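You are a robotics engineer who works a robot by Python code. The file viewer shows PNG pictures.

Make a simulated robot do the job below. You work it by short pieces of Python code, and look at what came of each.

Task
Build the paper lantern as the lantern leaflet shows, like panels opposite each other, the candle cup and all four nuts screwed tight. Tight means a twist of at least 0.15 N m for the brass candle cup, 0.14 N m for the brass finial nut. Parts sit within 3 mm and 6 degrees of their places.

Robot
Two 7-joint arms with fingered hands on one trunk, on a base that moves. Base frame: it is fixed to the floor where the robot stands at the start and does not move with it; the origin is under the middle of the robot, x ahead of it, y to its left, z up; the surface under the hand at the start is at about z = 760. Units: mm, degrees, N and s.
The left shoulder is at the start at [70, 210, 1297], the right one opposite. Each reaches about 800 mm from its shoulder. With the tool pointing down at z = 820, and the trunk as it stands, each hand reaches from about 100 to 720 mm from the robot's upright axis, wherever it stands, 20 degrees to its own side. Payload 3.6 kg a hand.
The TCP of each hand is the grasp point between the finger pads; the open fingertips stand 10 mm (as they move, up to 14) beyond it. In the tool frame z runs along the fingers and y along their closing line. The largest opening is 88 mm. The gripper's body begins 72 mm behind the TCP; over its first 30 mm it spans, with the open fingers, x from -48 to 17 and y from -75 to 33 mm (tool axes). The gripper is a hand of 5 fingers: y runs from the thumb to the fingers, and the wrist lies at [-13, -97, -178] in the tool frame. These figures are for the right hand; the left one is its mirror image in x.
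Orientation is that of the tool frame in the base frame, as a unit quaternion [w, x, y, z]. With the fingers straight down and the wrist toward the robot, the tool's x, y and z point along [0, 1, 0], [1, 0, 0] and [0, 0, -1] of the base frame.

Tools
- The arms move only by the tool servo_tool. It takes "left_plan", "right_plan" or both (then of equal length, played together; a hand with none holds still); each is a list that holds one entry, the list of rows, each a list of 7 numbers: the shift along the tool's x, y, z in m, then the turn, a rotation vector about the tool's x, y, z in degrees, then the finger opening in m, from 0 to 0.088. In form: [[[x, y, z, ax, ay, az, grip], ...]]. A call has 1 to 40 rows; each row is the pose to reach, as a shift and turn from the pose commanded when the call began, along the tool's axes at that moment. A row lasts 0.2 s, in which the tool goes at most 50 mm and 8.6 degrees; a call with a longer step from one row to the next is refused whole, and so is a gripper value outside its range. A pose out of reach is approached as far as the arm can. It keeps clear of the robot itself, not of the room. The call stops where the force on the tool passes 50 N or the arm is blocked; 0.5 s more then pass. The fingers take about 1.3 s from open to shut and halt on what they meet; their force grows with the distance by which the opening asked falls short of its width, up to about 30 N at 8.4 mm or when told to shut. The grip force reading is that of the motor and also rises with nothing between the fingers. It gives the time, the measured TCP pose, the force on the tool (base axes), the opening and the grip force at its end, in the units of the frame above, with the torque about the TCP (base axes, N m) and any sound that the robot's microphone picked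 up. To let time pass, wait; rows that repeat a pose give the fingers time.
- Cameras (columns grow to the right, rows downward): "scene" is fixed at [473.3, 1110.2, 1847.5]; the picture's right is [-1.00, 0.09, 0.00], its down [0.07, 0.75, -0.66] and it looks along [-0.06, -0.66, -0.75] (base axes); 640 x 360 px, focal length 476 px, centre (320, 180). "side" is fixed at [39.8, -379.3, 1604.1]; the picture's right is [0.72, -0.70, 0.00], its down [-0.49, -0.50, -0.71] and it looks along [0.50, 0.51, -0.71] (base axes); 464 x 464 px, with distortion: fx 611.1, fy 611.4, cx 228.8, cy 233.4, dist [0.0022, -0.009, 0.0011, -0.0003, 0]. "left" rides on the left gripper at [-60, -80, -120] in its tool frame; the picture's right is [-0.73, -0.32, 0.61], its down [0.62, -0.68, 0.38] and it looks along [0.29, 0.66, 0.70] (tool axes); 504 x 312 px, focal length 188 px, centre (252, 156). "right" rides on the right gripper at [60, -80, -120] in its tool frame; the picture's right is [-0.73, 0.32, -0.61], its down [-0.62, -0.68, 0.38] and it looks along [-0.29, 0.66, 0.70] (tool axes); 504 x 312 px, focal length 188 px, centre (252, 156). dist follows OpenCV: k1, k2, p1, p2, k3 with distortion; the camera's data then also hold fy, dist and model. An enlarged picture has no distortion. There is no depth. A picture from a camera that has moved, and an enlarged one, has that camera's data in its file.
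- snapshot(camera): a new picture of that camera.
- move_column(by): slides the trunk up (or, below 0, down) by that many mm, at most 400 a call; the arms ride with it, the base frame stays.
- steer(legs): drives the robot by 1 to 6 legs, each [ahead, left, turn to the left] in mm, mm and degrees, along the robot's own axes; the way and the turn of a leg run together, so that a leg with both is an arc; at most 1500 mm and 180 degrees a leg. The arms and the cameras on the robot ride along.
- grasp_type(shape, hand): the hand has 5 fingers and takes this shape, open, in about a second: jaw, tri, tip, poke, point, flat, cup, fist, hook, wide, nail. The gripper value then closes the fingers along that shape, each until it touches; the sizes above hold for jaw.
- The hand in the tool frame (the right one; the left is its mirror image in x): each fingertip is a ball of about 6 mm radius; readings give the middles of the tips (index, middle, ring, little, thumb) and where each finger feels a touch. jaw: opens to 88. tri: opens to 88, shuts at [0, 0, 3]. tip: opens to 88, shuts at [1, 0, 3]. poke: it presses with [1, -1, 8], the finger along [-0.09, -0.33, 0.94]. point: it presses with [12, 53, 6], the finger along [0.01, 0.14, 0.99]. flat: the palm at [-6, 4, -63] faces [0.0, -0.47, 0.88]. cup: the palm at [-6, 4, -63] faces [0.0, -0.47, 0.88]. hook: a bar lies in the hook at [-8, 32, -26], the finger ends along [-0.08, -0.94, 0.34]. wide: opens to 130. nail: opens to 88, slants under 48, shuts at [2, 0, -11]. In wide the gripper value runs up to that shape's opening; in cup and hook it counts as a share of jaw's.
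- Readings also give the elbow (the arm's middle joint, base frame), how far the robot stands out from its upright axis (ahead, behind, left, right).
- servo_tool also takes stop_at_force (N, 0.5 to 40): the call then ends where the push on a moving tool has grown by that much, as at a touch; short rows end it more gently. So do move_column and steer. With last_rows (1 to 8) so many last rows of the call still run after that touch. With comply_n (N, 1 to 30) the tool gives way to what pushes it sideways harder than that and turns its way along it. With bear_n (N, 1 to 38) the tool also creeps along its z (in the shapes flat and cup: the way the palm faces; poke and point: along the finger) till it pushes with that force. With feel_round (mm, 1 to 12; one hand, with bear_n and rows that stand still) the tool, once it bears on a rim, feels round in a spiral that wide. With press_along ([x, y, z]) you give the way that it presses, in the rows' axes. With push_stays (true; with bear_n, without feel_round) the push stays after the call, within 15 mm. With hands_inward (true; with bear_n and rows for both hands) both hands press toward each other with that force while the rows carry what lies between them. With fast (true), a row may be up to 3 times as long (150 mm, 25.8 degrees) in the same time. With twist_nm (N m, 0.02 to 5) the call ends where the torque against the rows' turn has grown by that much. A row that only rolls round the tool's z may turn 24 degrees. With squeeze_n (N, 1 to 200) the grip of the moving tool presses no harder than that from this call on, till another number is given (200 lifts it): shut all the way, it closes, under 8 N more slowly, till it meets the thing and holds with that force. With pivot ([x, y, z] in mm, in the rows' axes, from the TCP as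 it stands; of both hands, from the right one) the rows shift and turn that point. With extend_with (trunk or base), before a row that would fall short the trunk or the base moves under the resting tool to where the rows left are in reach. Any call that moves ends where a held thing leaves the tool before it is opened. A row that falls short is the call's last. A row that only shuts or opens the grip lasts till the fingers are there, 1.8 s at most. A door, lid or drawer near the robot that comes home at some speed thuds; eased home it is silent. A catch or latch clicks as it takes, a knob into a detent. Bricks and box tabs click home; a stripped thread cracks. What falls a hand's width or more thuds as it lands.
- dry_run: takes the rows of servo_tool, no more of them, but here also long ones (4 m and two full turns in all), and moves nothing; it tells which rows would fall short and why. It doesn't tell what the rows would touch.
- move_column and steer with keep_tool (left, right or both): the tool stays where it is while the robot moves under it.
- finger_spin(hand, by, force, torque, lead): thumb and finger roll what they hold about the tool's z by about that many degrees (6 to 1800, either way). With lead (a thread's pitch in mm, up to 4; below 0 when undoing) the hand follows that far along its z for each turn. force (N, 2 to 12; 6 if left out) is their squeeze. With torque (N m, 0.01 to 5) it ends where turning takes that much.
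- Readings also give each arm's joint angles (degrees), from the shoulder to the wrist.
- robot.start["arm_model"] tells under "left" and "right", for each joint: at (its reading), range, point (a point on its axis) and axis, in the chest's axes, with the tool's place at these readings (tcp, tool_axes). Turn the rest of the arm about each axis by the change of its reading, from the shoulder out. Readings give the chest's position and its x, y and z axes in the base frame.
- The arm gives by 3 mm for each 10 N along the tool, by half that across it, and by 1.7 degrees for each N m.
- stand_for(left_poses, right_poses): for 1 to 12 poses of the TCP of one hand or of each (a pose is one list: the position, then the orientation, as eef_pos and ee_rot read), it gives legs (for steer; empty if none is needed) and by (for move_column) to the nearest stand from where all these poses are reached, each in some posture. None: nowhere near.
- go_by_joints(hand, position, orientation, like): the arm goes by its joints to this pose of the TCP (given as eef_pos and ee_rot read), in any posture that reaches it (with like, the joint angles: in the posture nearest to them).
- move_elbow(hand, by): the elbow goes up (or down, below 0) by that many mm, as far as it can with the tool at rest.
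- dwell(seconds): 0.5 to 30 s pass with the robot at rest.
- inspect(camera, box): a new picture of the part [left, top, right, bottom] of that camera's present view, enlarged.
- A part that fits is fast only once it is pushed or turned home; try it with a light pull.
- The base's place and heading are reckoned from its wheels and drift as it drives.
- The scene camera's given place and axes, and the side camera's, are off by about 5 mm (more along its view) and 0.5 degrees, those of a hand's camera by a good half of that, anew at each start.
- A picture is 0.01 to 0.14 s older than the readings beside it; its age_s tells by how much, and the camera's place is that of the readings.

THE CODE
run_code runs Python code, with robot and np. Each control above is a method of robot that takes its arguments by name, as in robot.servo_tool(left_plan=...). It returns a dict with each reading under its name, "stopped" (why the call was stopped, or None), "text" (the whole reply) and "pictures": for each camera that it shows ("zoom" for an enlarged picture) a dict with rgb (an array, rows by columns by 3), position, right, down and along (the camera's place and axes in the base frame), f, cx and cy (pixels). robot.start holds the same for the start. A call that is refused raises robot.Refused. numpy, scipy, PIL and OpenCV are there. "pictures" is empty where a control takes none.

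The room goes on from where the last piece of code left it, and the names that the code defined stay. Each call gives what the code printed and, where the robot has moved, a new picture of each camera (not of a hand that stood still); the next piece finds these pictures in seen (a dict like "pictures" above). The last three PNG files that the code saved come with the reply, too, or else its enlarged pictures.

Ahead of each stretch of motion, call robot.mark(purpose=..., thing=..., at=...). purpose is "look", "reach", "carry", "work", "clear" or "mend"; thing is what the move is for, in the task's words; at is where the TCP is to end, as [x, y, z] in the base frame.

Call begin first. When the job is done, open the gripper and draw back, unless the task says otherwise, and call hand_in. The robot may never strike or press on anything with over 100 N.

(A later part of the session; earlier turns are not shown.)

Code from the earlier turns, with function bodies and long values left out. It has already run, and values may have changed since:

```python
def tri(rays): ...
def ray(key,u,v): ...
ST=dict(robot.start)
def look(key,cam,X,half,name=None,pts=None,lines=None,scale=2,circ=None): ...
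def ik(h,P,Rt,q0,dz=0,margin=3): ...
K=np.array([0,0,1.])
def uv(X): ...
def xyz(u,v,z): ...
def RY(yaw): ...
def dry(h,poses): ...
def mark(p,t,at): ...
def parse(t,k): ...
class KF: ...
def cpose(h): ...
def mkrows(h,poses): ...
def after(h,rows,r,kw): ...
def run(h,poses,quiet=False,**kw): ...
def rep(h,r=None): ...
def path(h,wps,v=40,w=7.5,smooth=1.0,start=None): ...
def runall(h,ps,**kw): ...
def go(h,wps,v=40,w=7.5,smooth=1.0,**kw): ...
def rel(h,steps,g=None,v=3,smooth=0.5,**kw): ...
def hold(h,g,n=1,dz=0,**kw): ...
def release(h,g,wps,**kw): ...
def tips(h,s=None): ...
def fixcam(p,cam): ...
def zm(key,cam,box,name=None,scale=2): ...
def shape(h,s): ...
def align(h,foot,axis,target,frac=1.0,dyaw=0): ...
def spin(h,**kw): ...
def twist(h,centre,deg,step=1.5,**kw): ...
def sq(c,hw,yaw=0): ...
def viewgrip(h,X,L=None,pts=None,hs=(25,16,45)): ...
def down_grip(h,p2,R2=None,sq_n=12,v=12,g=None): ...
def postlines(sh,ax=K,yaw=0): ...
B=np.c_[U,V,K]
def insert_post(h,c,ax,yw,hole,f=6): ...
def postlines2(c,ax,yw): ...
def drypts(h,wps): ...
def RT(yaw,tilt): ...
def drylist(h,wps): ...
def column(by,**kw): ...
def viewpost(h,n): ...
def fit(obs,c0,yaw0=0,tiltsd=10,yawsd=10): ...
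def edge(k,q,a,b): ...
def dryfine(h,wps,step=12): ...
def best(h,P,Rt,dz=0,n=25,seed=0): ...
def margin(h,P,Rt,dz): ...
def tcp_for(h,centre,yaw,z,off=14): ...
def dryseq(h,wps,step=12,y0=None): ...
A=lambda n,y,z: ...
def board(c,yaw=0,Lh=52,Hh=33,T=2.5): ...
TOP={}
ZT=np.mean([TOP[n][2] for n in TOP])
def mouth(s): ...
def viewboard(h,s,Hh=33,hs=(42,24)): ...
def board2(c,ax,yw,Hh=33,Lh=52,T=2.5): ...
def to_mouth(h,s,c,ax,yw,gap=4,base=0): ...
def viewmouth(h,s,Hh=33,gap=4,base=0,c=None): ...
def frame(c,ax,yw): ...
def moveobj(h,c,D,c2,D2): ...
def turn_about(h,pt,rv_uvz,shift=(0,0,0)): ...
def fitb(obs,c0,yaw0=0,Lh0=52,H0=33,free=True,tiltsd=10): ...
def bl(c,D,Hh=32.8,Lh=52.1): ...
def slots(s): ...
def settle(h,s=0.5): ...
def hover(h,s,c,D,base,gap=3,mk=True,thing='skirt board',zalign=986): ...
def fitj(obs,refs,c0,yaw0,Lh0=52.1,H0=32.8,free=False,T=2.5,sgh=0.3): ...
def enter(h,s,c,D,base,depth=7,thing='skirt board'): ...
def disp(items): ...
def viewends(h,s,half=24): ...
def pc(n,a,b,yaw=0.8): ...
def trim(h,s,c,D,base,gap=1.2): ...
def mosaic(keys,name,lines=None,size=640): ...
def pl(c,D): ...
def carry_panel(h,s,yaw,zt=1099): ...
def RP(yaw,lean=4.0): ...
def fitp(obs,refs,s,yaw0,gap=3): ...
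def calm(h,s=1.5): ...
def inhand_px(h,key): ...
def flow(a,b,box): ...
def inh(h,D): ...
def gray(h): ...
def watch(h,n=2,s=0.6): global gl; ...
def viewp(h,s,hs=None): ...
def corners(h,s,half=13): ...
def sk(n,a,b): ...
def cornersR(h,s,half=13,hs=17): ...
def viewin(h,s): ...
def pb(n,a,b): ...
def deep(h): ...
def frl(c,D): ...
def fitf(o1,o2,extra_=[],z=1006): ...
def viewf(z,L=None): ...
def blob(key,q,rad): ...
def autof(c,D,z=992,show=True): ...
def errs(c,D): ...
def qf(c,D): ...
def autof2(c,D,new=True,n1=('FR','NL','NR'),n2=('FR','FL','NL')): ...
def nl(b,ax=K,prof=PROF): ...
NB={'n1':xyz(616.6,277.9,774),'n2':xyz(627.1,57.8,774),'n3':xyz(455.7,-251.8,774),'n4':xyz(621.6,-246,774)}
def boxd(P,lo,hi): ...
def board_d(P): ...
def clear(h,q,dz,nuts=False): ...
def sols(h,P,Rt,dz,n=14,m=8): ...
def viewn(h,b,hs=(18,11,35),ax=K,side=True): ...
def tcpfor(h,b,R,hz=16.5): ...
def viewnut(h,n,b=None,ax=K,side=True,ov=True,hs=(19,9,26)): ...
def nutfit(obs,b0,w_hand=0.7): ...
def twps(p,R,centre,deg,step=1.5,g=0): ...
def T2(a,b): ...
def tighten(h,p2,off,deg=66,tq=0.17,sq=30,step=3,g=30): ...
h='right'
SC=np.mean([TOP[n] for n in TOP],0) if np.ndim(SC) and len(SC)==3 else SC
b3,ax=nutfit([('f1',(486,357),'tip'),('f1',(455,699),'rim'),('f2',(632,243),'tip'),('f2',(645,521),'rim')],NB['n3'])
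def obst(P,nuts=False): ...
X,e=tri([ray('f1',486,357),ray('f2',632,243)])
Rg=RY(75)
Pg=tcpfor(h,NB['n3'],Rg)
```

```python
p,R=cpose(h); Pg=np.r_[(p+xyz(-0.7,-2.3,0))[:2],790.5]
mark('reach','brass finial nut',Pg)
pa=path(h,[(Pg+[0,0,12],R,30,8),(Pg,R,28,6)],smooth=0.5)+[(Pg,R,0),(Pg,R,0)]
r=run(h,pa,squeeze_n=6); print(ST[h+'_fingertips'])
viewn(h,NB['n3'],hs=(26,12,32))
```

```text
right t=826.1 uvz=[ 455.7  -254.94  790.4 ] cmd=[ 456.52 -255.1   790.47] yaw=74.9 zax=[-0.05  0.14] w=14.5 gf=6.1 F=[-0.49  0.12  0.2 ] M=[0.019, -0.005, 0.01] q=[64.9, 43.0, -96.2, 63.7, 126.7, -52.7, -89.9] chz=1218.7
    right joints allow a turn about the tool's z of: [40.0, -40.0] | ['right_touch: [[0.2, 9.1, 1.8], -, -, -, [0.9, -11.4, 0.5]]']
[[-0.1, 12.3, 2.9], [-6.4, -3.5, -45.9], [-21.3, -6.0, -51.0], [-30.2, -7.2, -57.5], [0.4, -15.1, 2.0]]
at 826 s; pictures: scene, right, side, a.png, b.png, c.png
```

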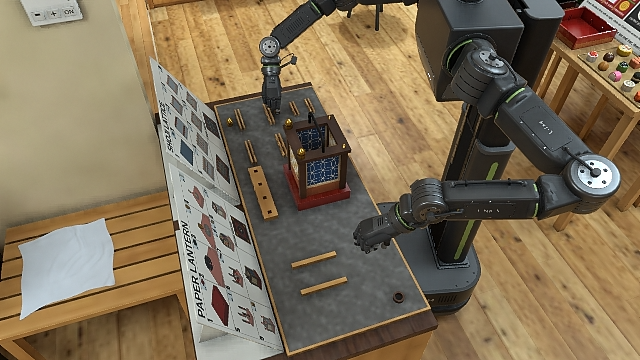

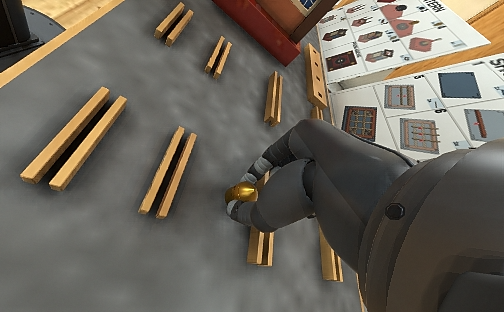

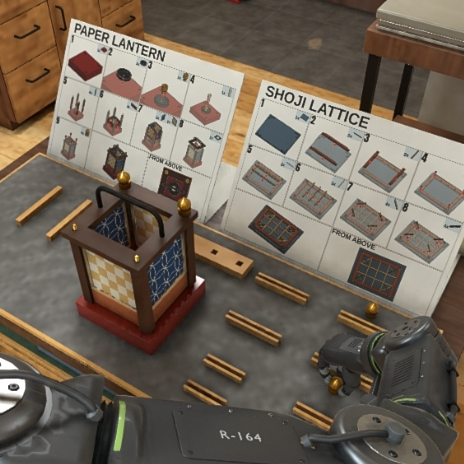

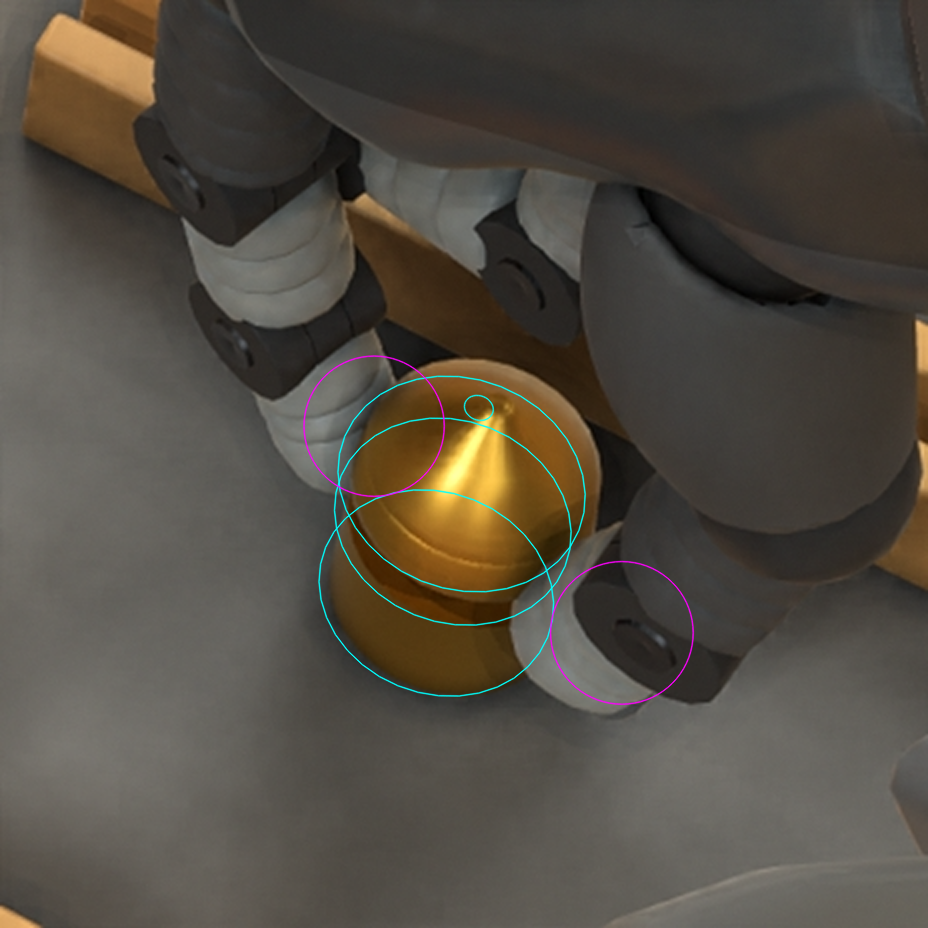

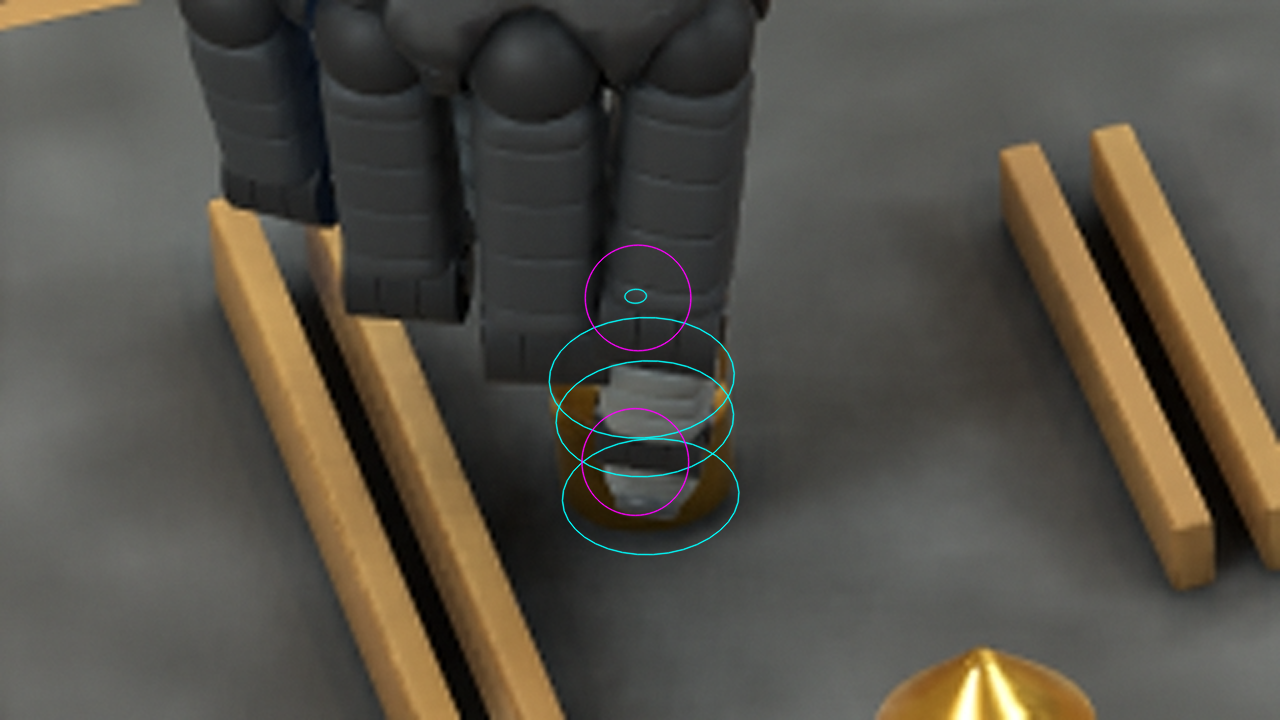

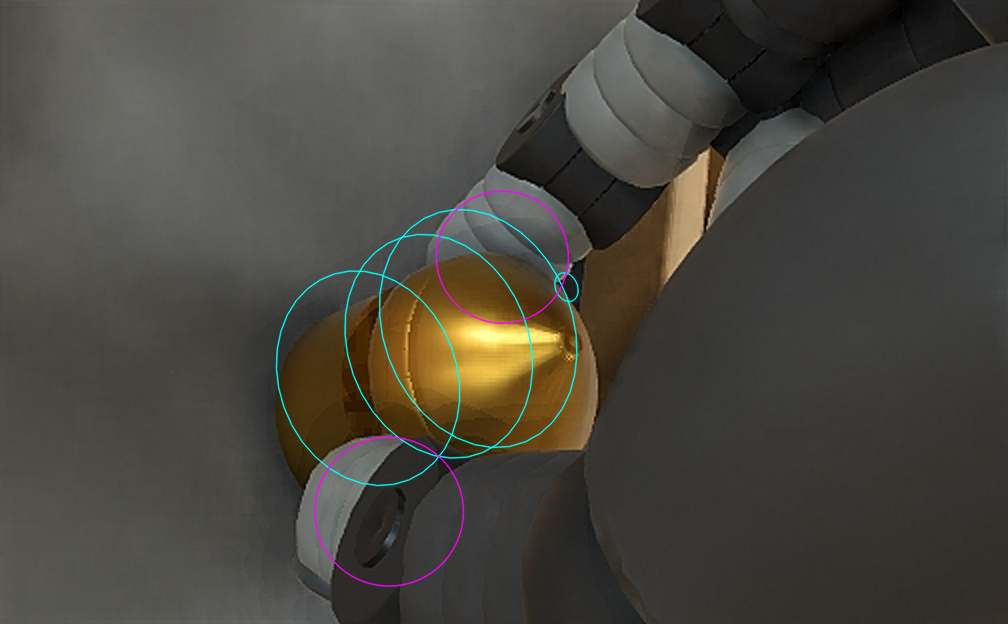

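```python
INH=np.array([0.3,-1.2,16.5]); n='NR'
Rt=RY(110); Ph=TOP[n]+[0,0,5]-Rt@INH+xyz(0,-1.0,0)
p,R=cpose(h)
wp=[(p+[0,0,40],R,0,18),(xyz(395,-90,1000),RY(98),0),(Ph+xyz(0,-30,14),RY(108),0,25),(Ph+[0,0,8],Rt,0,14),(Ph,Rt,0,6)]
pa=path(h,wp,v=40,w=7); 
q=ST[h+'_joint angles']
for P_,R_,g in pa[::2]+[pa[-1]]:
    q,e=ik(h,P_,R_,q); print(uv(P_).round(),round(e,4),clear(h,q,0,True)[0],obst(P_-[0,0,16]).round())
r=dry(h,pa)
```

```text
[ 457. -255.  795.] 0.0002 {'upper': (354, 529), 'fore': (325, 242), 'wrist': (266, 192), 'cam': (315, 294), 'little': (259, 174), 'index': (230, 195)} [278.]
[ 455. -250.  828.] 0.0001 {'upper': (362, 544), 'fore': (321, 259), 'wrist': (261, 210), 'cam': (311, 312), 'little': (254, 192), 'index': (226, 213)} [273.]
[ 439. -208.  879.] 0.001 {'upper': (370, 563), 'fore': (283, 290), 'wrist': (217, 247), 'cam': (276, 345), 'little': (206, 232), 'index': (183, 257)} [231.]
[ 419. -154.  934.] 0.0 {'upper': (372, 570), 'fore': (245, 324), 'wrist': (165, 288), 'cam': (236, 382), 'little': (148, 278), 'index': (130, 306)} [177.]
[ 399. -101.  987.] 0.0007 {'upper': (371, 567), 'fore': (222, 357), 'wrist': (128, 329), 'cam': (209, 416), 'little': (100, 324), 'index': (79, 353)} [124.]
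[ 387.  -51. 1006.] 0.0001 {'upper': (363, 550), 'fore': (194, 369), 'wrist': (99, 347), 'cam': (181, 429), 'little': (69, 346), 'index': (44, 376)} [74.]
[ 379.   -4. 1014.] 0.0001 {'upper': (349, 530), 'fore': (165, 374), 'wrist': (73, 356), 'cam': (154, 434), 'little': (48, 359), 'index': (34, 389)} [31.]
[ 376.   29. 1012.] 0.0 {'upper': (335, 513), 'fore': (145, 372), 'wrist': (57, 356), 'cam': (133, 432), 'little': (45, 361), 'index': (32, 392)} [14.]
[ 376.   38. 1004.] 0.0007 {'upper': (328, 507), 'fore': (133, 367), 'wrist': (47, 352), 'cam': (121, 427), 'little': (38, 357), 'index': (24, 388)} [6.]
[ 376.   38. 1002.] 0.0 {'upper': (328, 506), 'fore': (131, 366), 'wrist': (45, 351), 'cam': (119, 426), 'little': (37, 356), 'index': (23, 387)} [4.]
dry 18 : every row is in reach | right fingertips at the last pose, as now bent (base frame): [[349.0, 138.0, 999.0], [363.0, 130.0, 1048.0], [376.0, 135.0, 1053.0], [384.0, 140.0, 1059.0], [364.0, 116.0, 1000.0]]
at 826 s; pictures: scene, side
```

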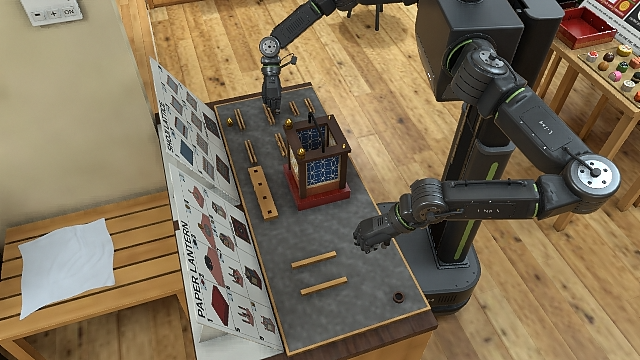

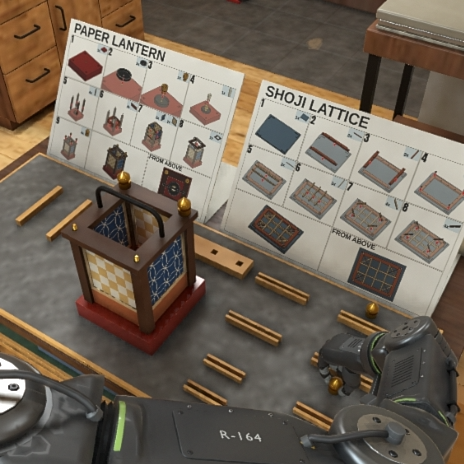

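```python
mark('carry','brass finial nut',Ph-[0,0,9.5])
runall(h,pa)
p,R=cpose(h); b=p+R@INH
viewnut(h,n,b)
```

```text
right t=830.2 uvz=[ 375.33   40.11 1002.1 ] cmd=[ 375.63   39.21 1002.04] yaw=110.1 zax=[-0.06 -0.07] w=13.2 gf=2.9 F=[ 0.07  0.29 -0.2 ] M=[-0.019, 0.005, -0.01] q=[91.9, 24.6, -98.5, 105.0, 119.3, -57.5, -54.5] chz=1214.7
    right joints allow a turn about the tool's z of: [40.0, -80.0] | ['right_touch: [[-0.2, 10.0, 1.8], -, -, -, [-0.9, -11.2, 1.4]]']
at 830 s; pictures: scene, right, side, a.png, b.png, c.png
```

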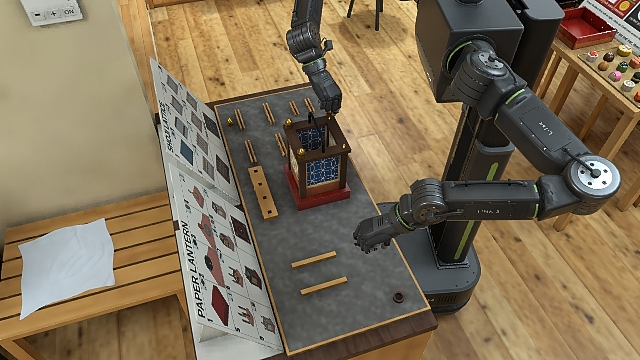

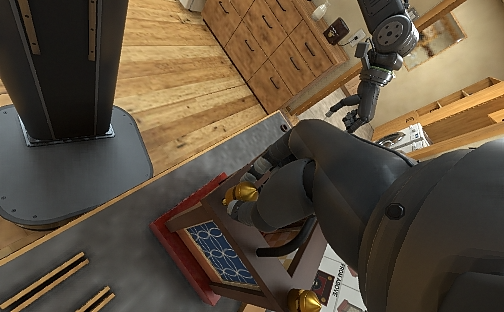

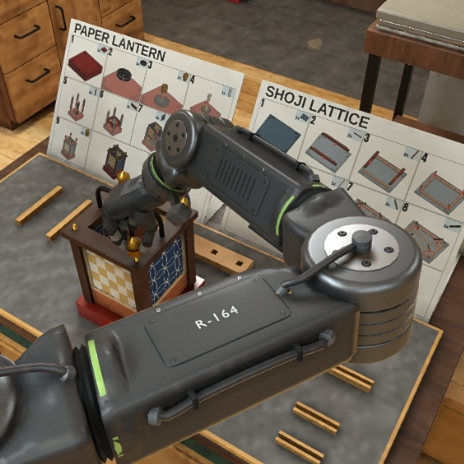

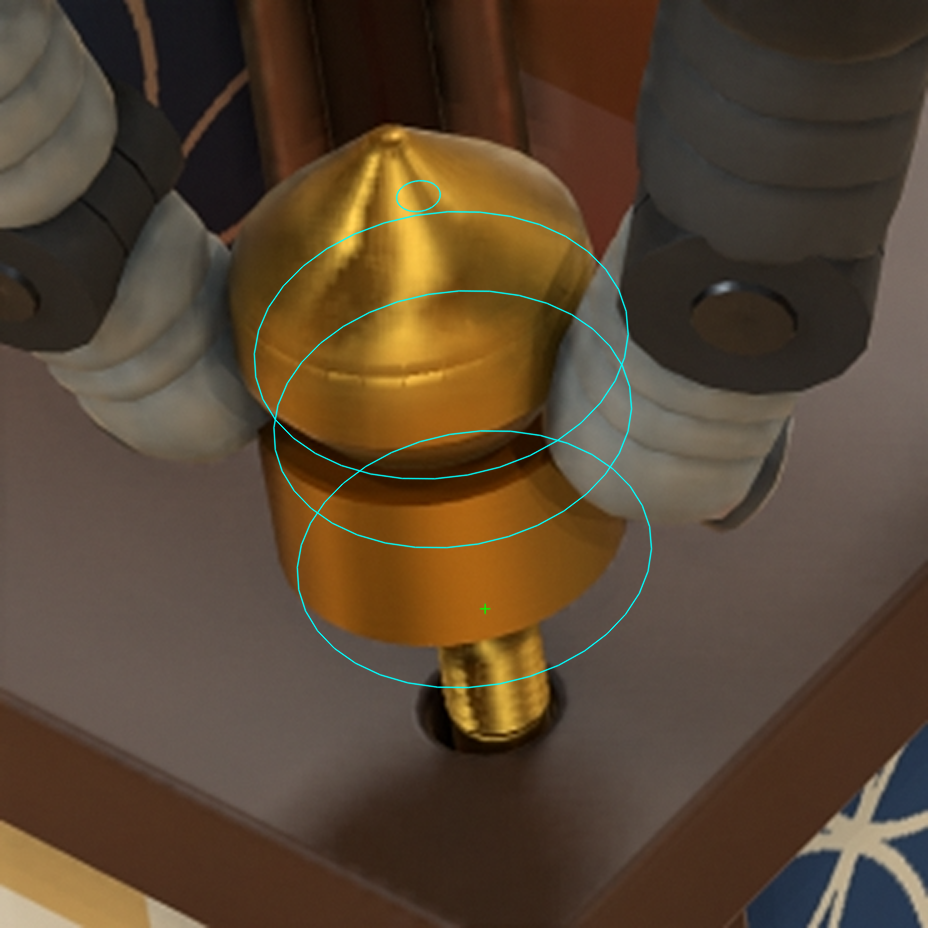

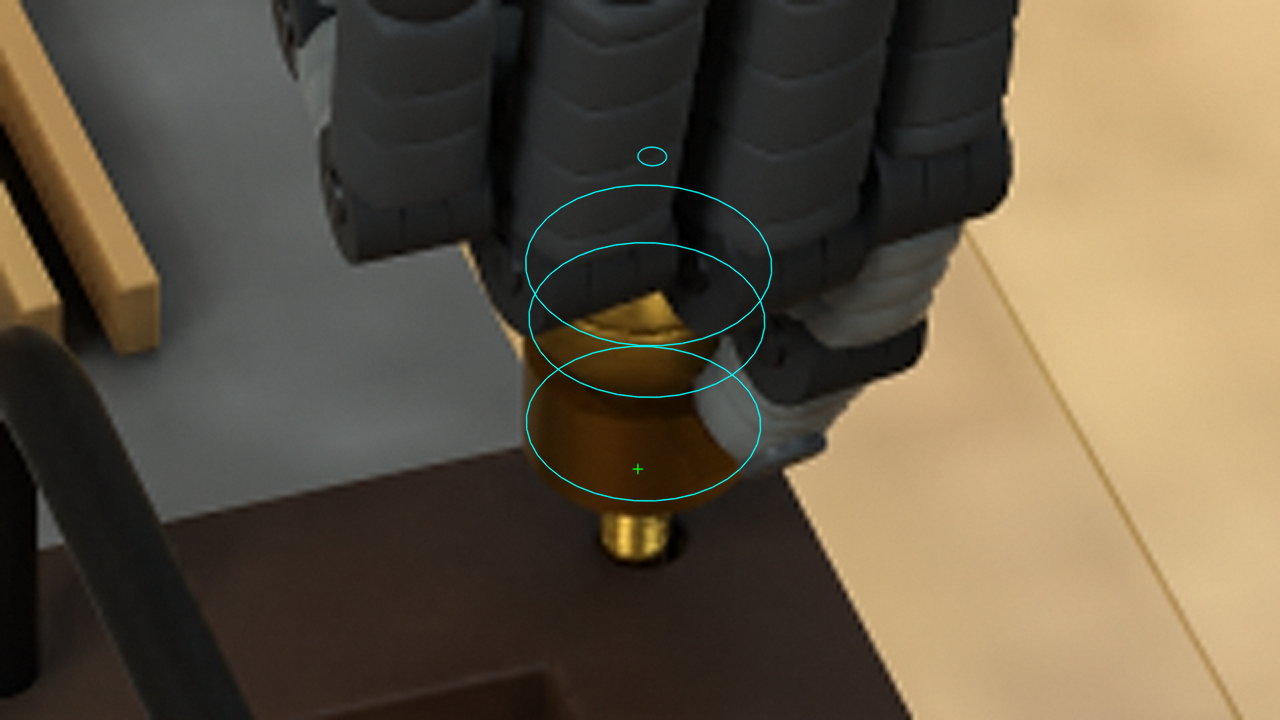

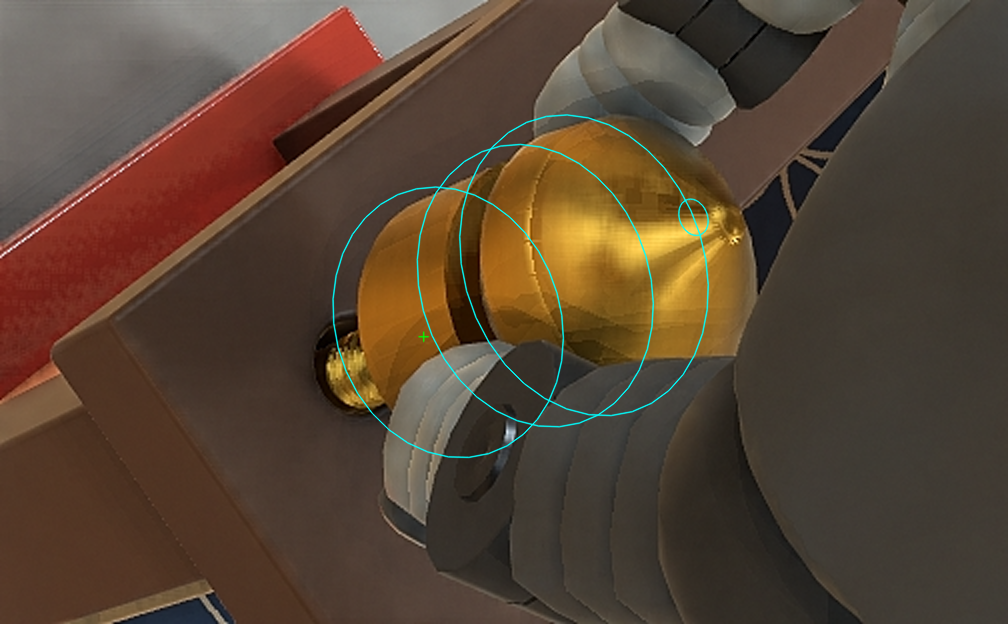

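```python
b1,ax=nutfit([('f1',(390,136),'tip'),('f1',(420,647),'rim'),('f1',(312,612),'rim'),('f1',(585,588),'rim'),('f1',(266,490),'side'),('f1',(400,506),'top'),
 ('f2',(640,515),'rim'),('f2',(560,488),'rim'),('f2',(720,492),'rim'),('f2',(524,410),'side'),('f3',(727,224),'tip'),('f3',(358,305),'rim')],b,w_hand=1.5)
print(uv(TOP[n]), uv(TOP[n]-b1), ST[h+'_fingertips'])
```

```text
nut [376.54  39.98 986.41] lean [1.86 2.41] sd [0.14 0.22 0.12 0.64 0.76] res [0.5 0.  0.1 0.2 0.  0.6 0.1 0.1 0.1 0.1 1.7 0.8]
[376.22  38.21 980.75] [-0.31 -1.77 -5.66] [[1.3, 12.7, 3.5], [-6.4, -3.5, -45.9], [-20.7, -4.0, -52.5], [-31.2, -6.2, -57.8], [-0.3, -14.5, 2.9]]
at 830 s; pictures: none, as the robot has not moved
```

```python
p,R=cpose(h); d=TOP[n]-b1; g0=-d[2]; d[2]=0; p0=p.copy()
r=go(h,[(p+d-[0,0,g0-2],None,0,1.5),(p+d-[0,0,g0+6.5],None,0,1.2)],smooth=0.4,stop_at_force=2.5)
p,R=cpose(h); b=b1+(p-p0); print(uv(b))
viewnut(h,n,b)
```

```text
right t=833.0 uvz=[375.28  38.68 992.3 ] cmd=[375.28  38.64 992.23] yaw=110.2 zax=[-0.17 -0.11] w=13.4 gf=3.3 F=[-1.07 -0.15 -1.1 ] M=[0.027, -0.017, 0.01] q=[90.7, 24.8, -98.9, 104.8, 118.4, -57.1, -55.1] chz=1214.7
    right joints allow a turn about the tool's z of: [40.0, -80.0] | stopped in row 11 (right hand): the force on the tool changed by as much as was asked; the commanded pose now lies on the row's line, as far along as the tool got | ['right_touch: [[0.2, 8.7, 2.4], -, -, -, [-0.6, -10.9, 0.9]]']
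[376.18  39.42 976.6 ]
at 833 s; pictures: scene, right, side, a.png, b.png, c.png
```

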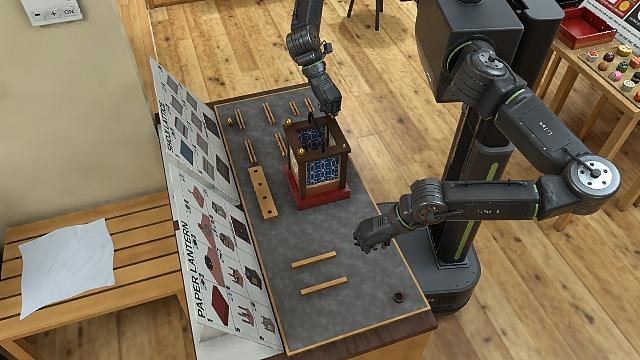

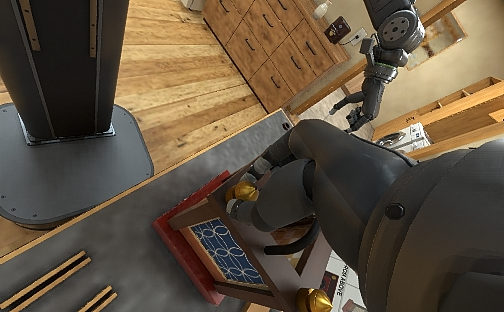

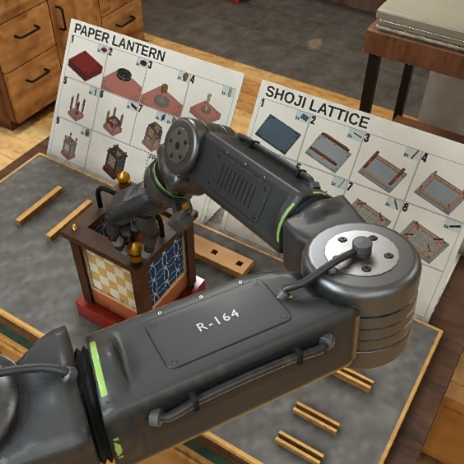

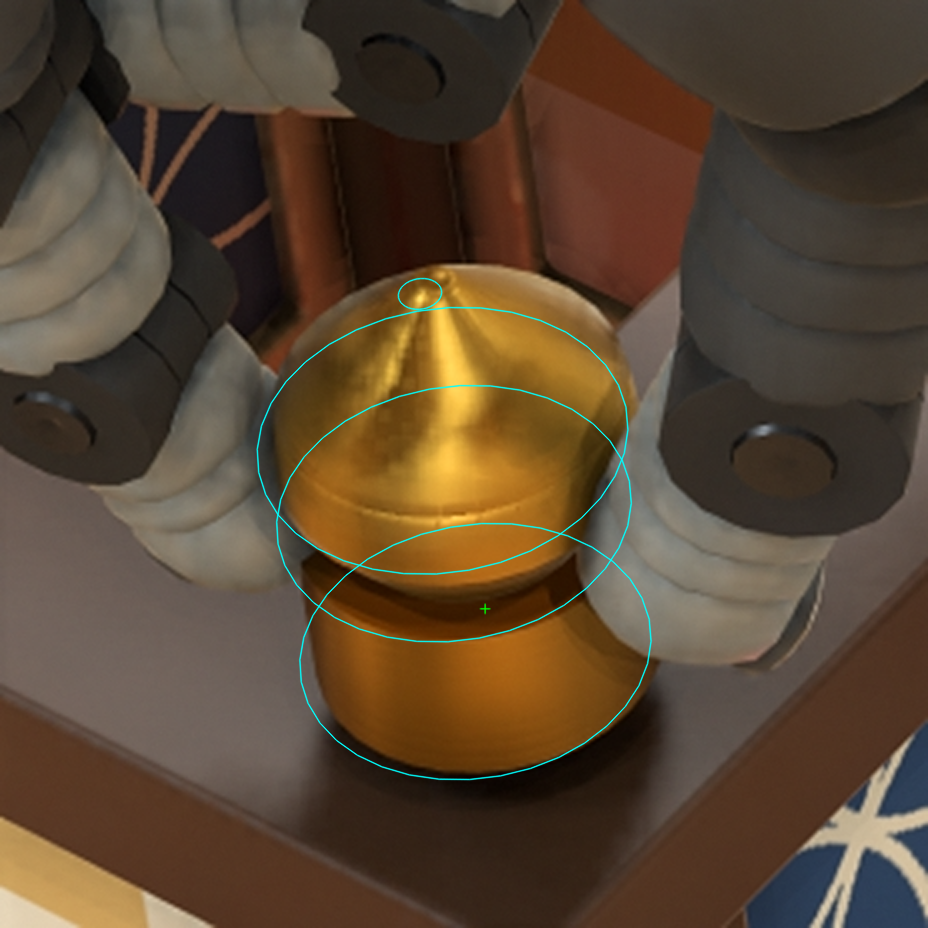

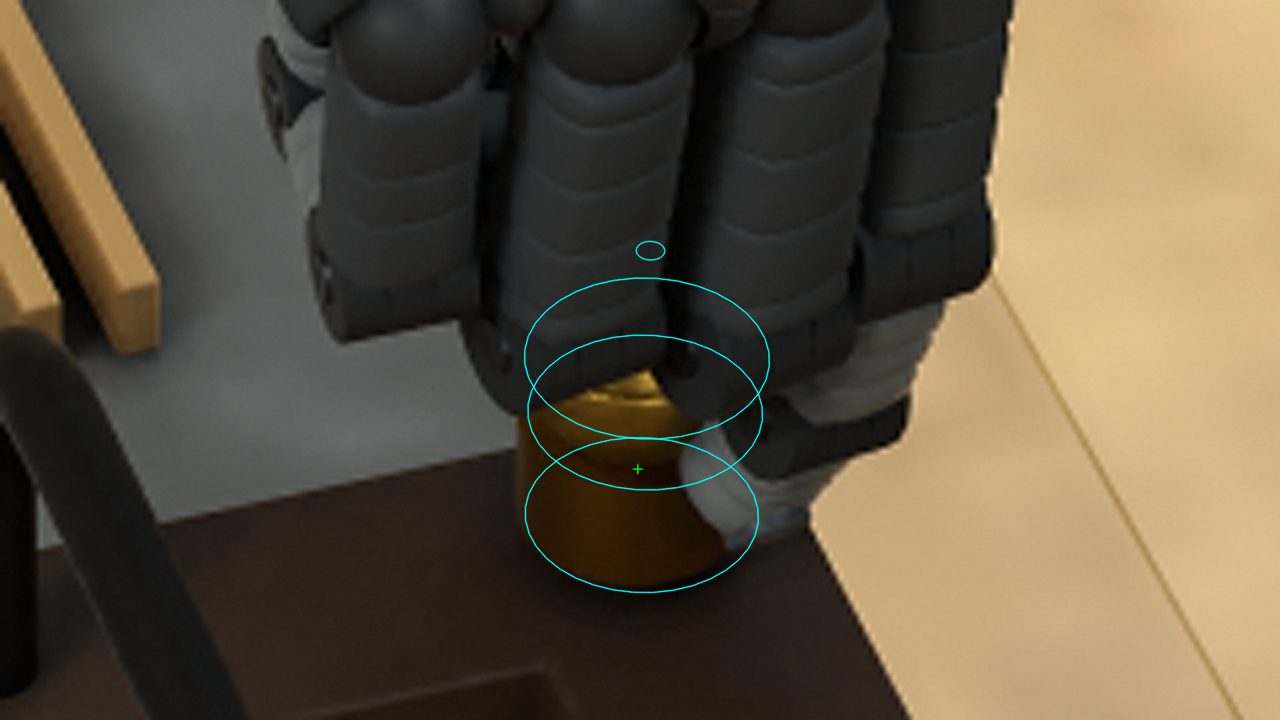

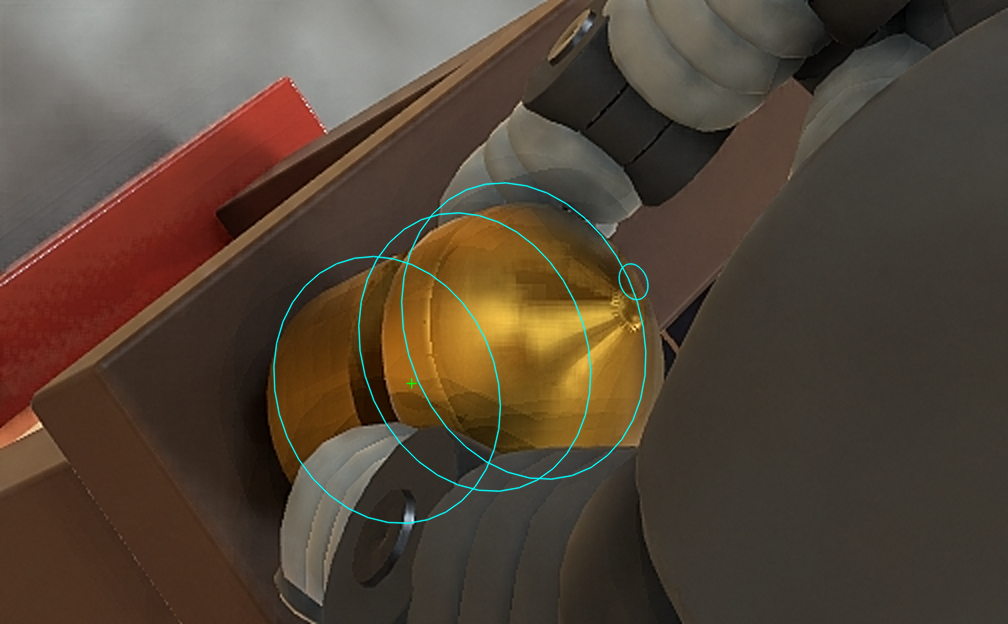

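```python
b2,ax=nutfit([('f1',(437,282),'tip'),('f1',(470,773),'rim'),('f1',(350,737),'rim'),('f1',(620,722),'rim'),('f1',(305,610),'side'),('f1',(450,640),'top'),
 ('f2',(635,586),'rim'),('f2',(555,560),'rim'),('f2',(517,480),'side'),('f3',(627,314),'tip'),('f3',(267,400),'rim')],b,w_hand=1.5)
print(uv(TOP[n]-b2))
```

```text
nut [376.52  38.59 976.88] lean [0.75 0.3 ] sd [0.15 0.22 0.13 0.63 0.74] res [0.3 0.2 0.1 0.1 0.  0.4 0.1 0.2 0.1 1.6 0.5]
[-0.29 -0.38  3.87]
at 833 s; pictures: none, as the robot has not moved
```

```python
mark('work','brass finial nut',cpose(h)[0]-[0,0,4])
r=spin(h,by=900,force=6,lead=1.0); print(r['stopped'],r['text'][-120:])
viewnut(h,n,b2-[0,0,3.1])
```

```text
right t=878.7 uvz=[374.85  38.17 989.4 ] cmd=[374.87  38.19 989.54] yaw=110.2 zax=[-0.12 -0.01] w=21.0 gf=0.1 F=[-0.    0.41 -0.7 ] M=[-0.027, 0.017, -0.01] q=[90.5, 24.8, -99.0, 104.7, 118.2, -57.0, -55.2] chz=1214.8
    fingers rolled: 902.0 | strokes: 23 | []
None ]
chest axes: [[1.0, -0.0001, -0.0018], [0.0001, 1.0, -0.0013], [0.0018, 0.0013, 1.0]]
fingers rolled: 902.0
strokes: 23
at 879 s; pictures: scene, right, side, a.png, b.png, c.png
```

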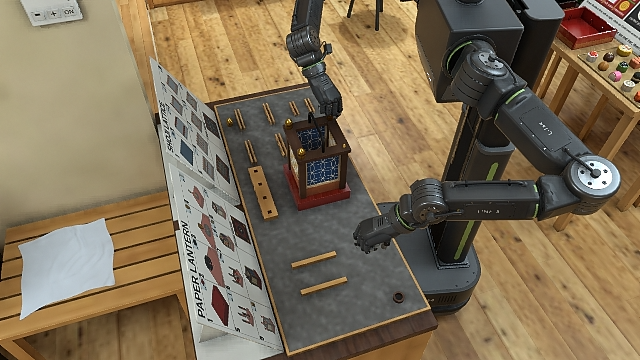

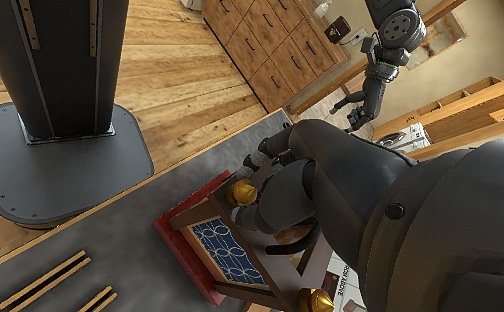

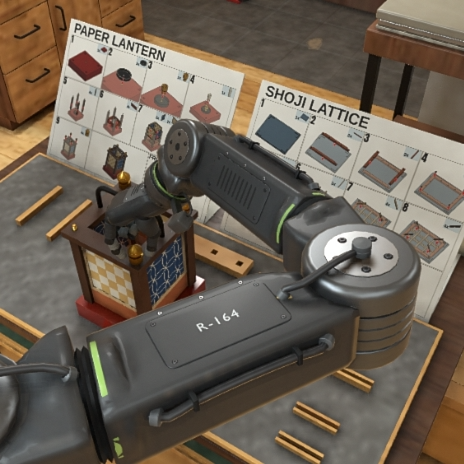

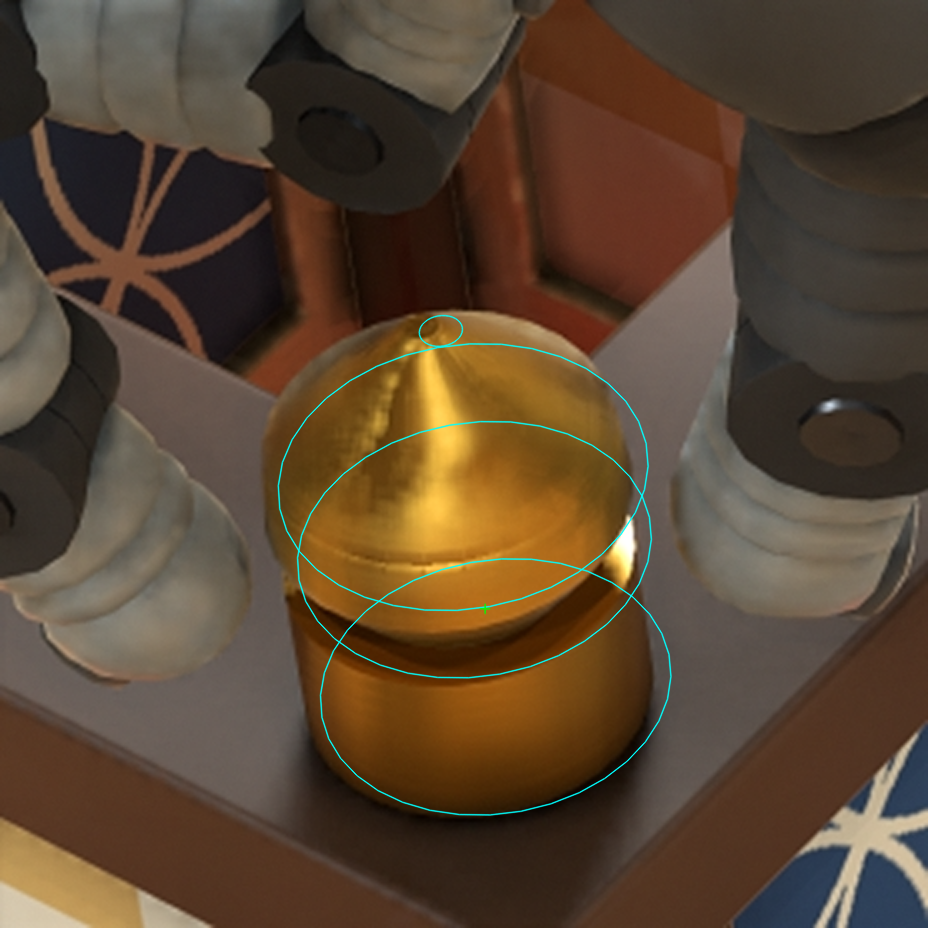

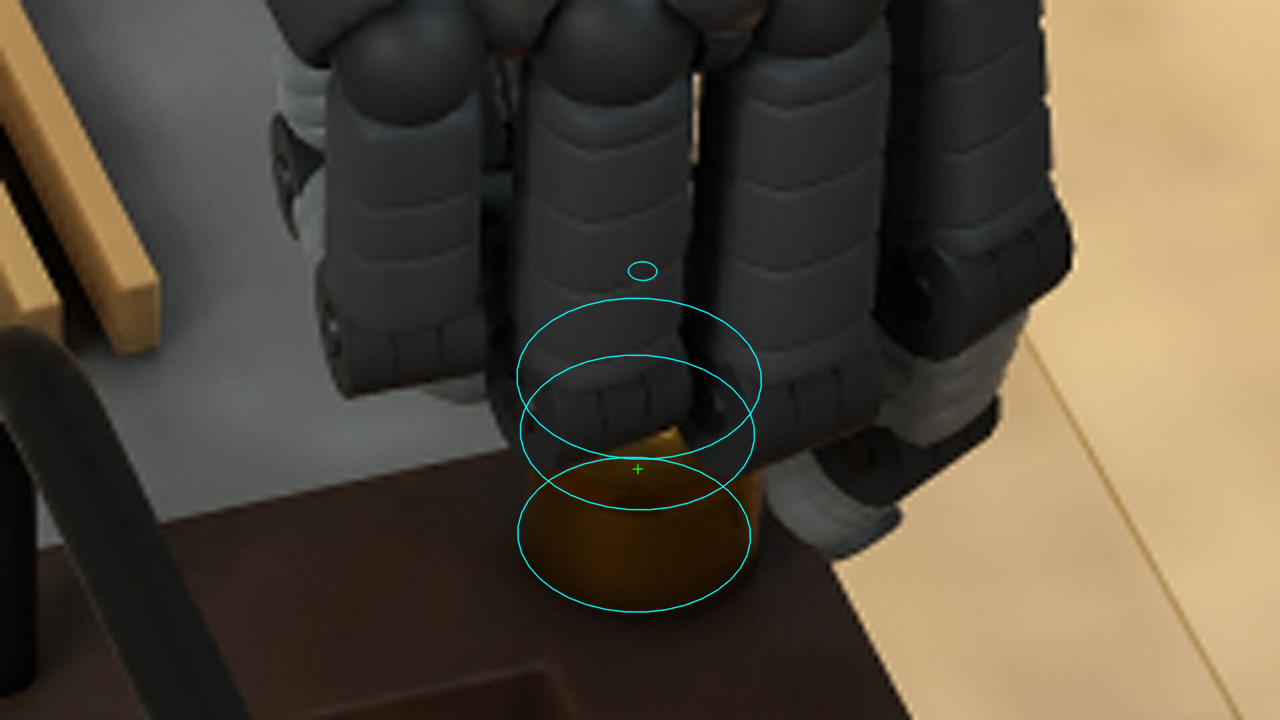

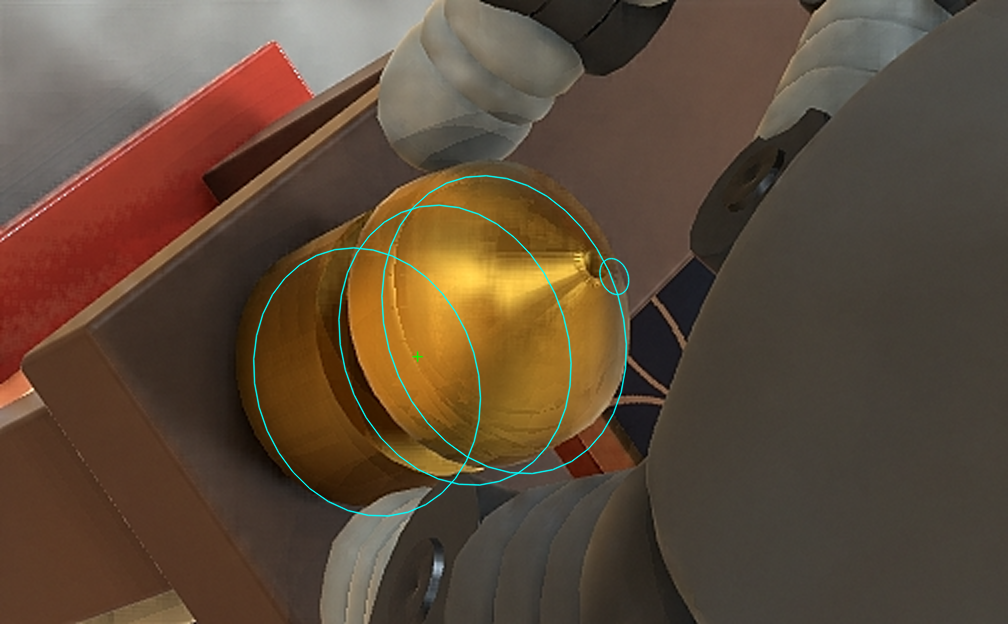

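```python
b3,ax=nutfit([('f1',(426,330),'tip'),('f1',(450,816),'rim'),('f1',(340,778),'rim'),('f1',(610,765),'rim'),('f1',(297,660),'side'),('f1',(650,640),'side'),('f1',(440,686),'top'),
 ('f2',(640,614),'rim'),('f2',(760,520),'side'),('f3',(590,264),'tip'),('f3',(237,360),'rim')],b2-[0,0,3.1],w_hand=1.5)
look('f1','side',TOP[n]+[0,0,-4],15,'a.png'); look('f3',h,TOP[n]+[0,0,-4],18,'c.png'); look('f2','left',TOP[n]+[0,0,0],10,'b.png')
```

```text
nut [375.82  39.15 973.73] lean [ 0.01 -0.11] sd [0.14 0.22 0.15 0.62 0.69] res [0.3 0.1 0.1 0.  0.  0.1 0.4 0.  0.1 1.6 1.1]
at 879 s; pictures: a.png, c.png, b.png
```

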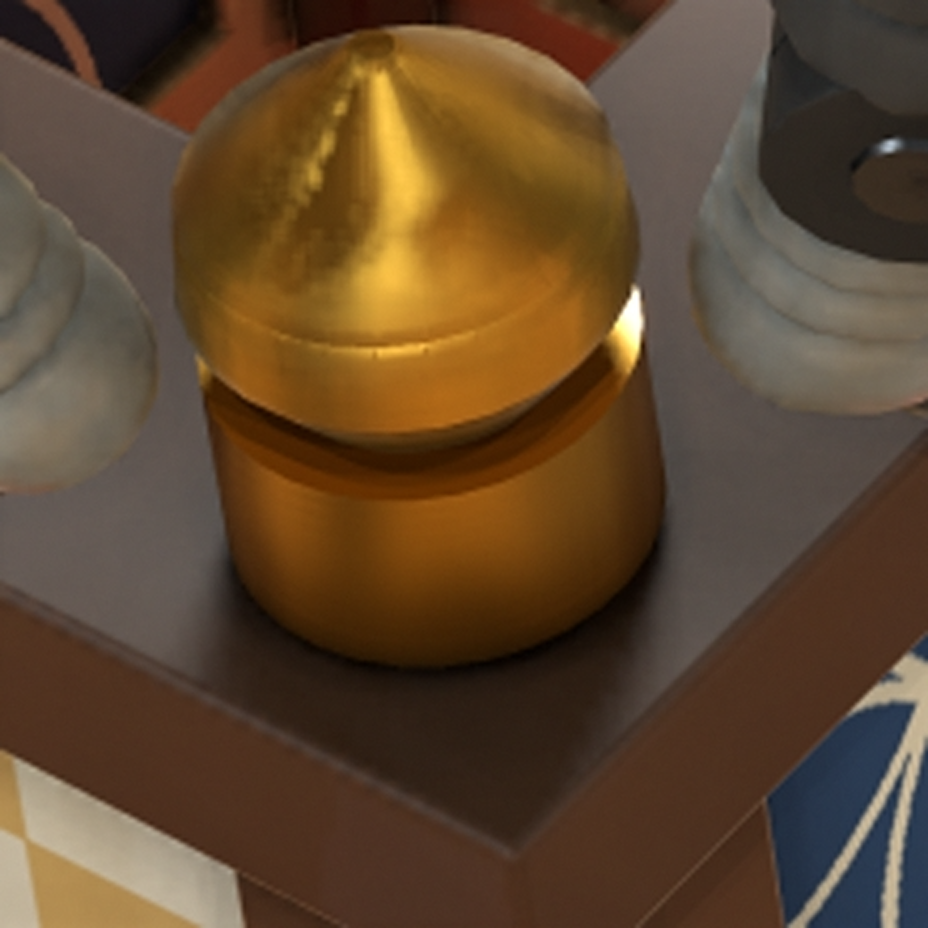

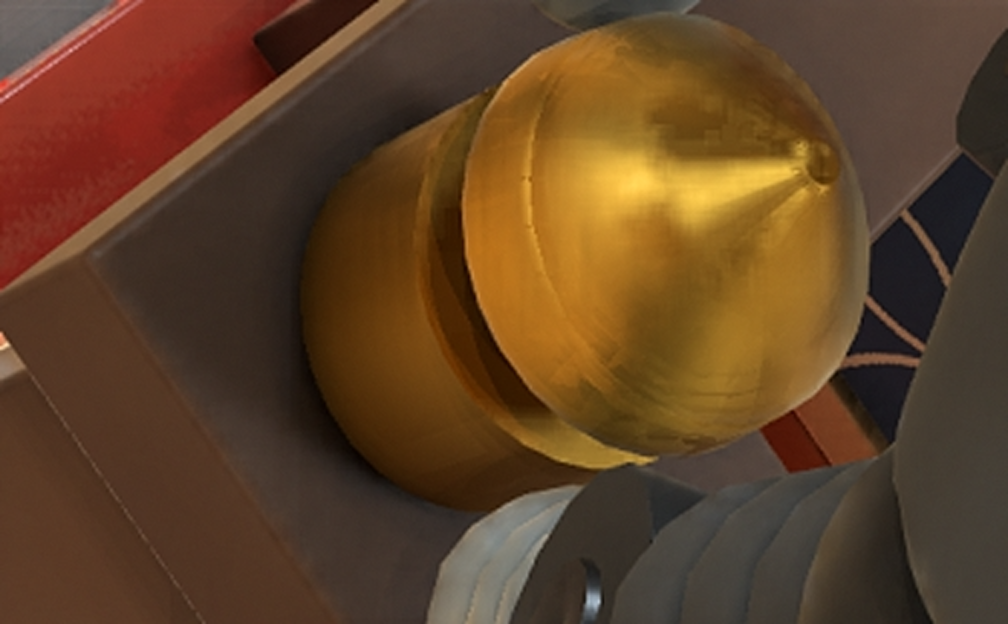

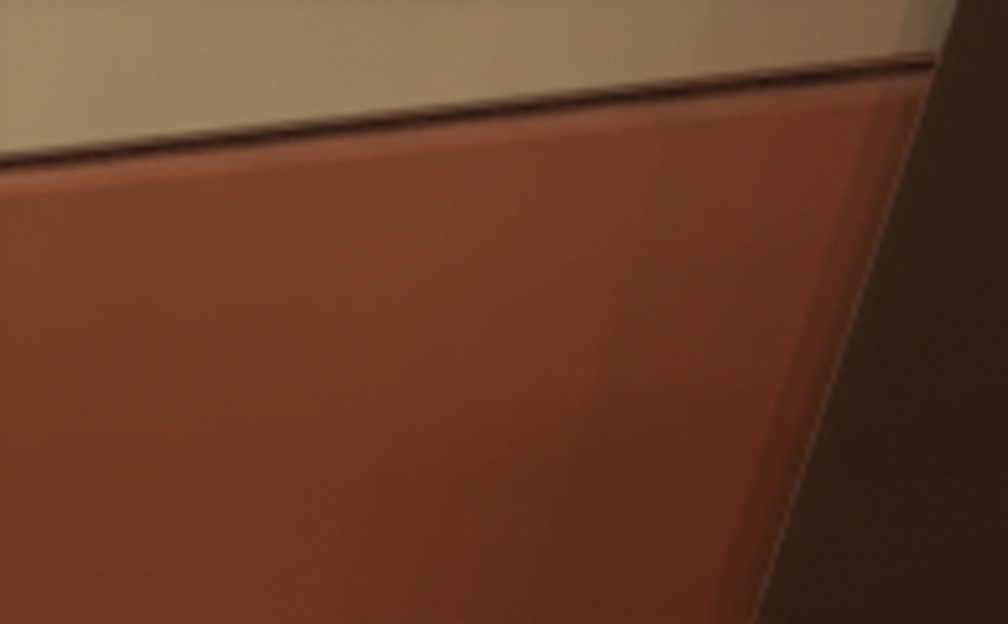

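```python
r=spin(h,by=320,force=6,lead=1.0); print(r['stopped'],r['text'][-60:])
viewn(h,b3-[0,0,1.0],hs=(19,9,30))
```

```text
(pose differs from commanded) [-0.63  1.67  0.46] [ -0.04  -0.23 -58.9 ]
right t=906.0 uvz=[374.24  39.87 990.  ] cmd=[374.26  39.8  989.98] yaw=51.3 zax=[ 0.1  -0.05] w=24.1 gf=0.1 F=[-0.19  0.05 -0.1 ] M=[-0.01, 0.044, 0.02] q=[80.5, 31.6, -90.9, 127.1, 59.2, -58.8, 36.2] chz=1217.8
    fingers rolled: 320.0 | strokes: 8 | []
None 12], [0.0015, 0.0012, 1.0]]
fingers rolled: 320.0
strokes: 8
at 906 s; pictures: scene, right, side, a.png, b.png, c.png
```

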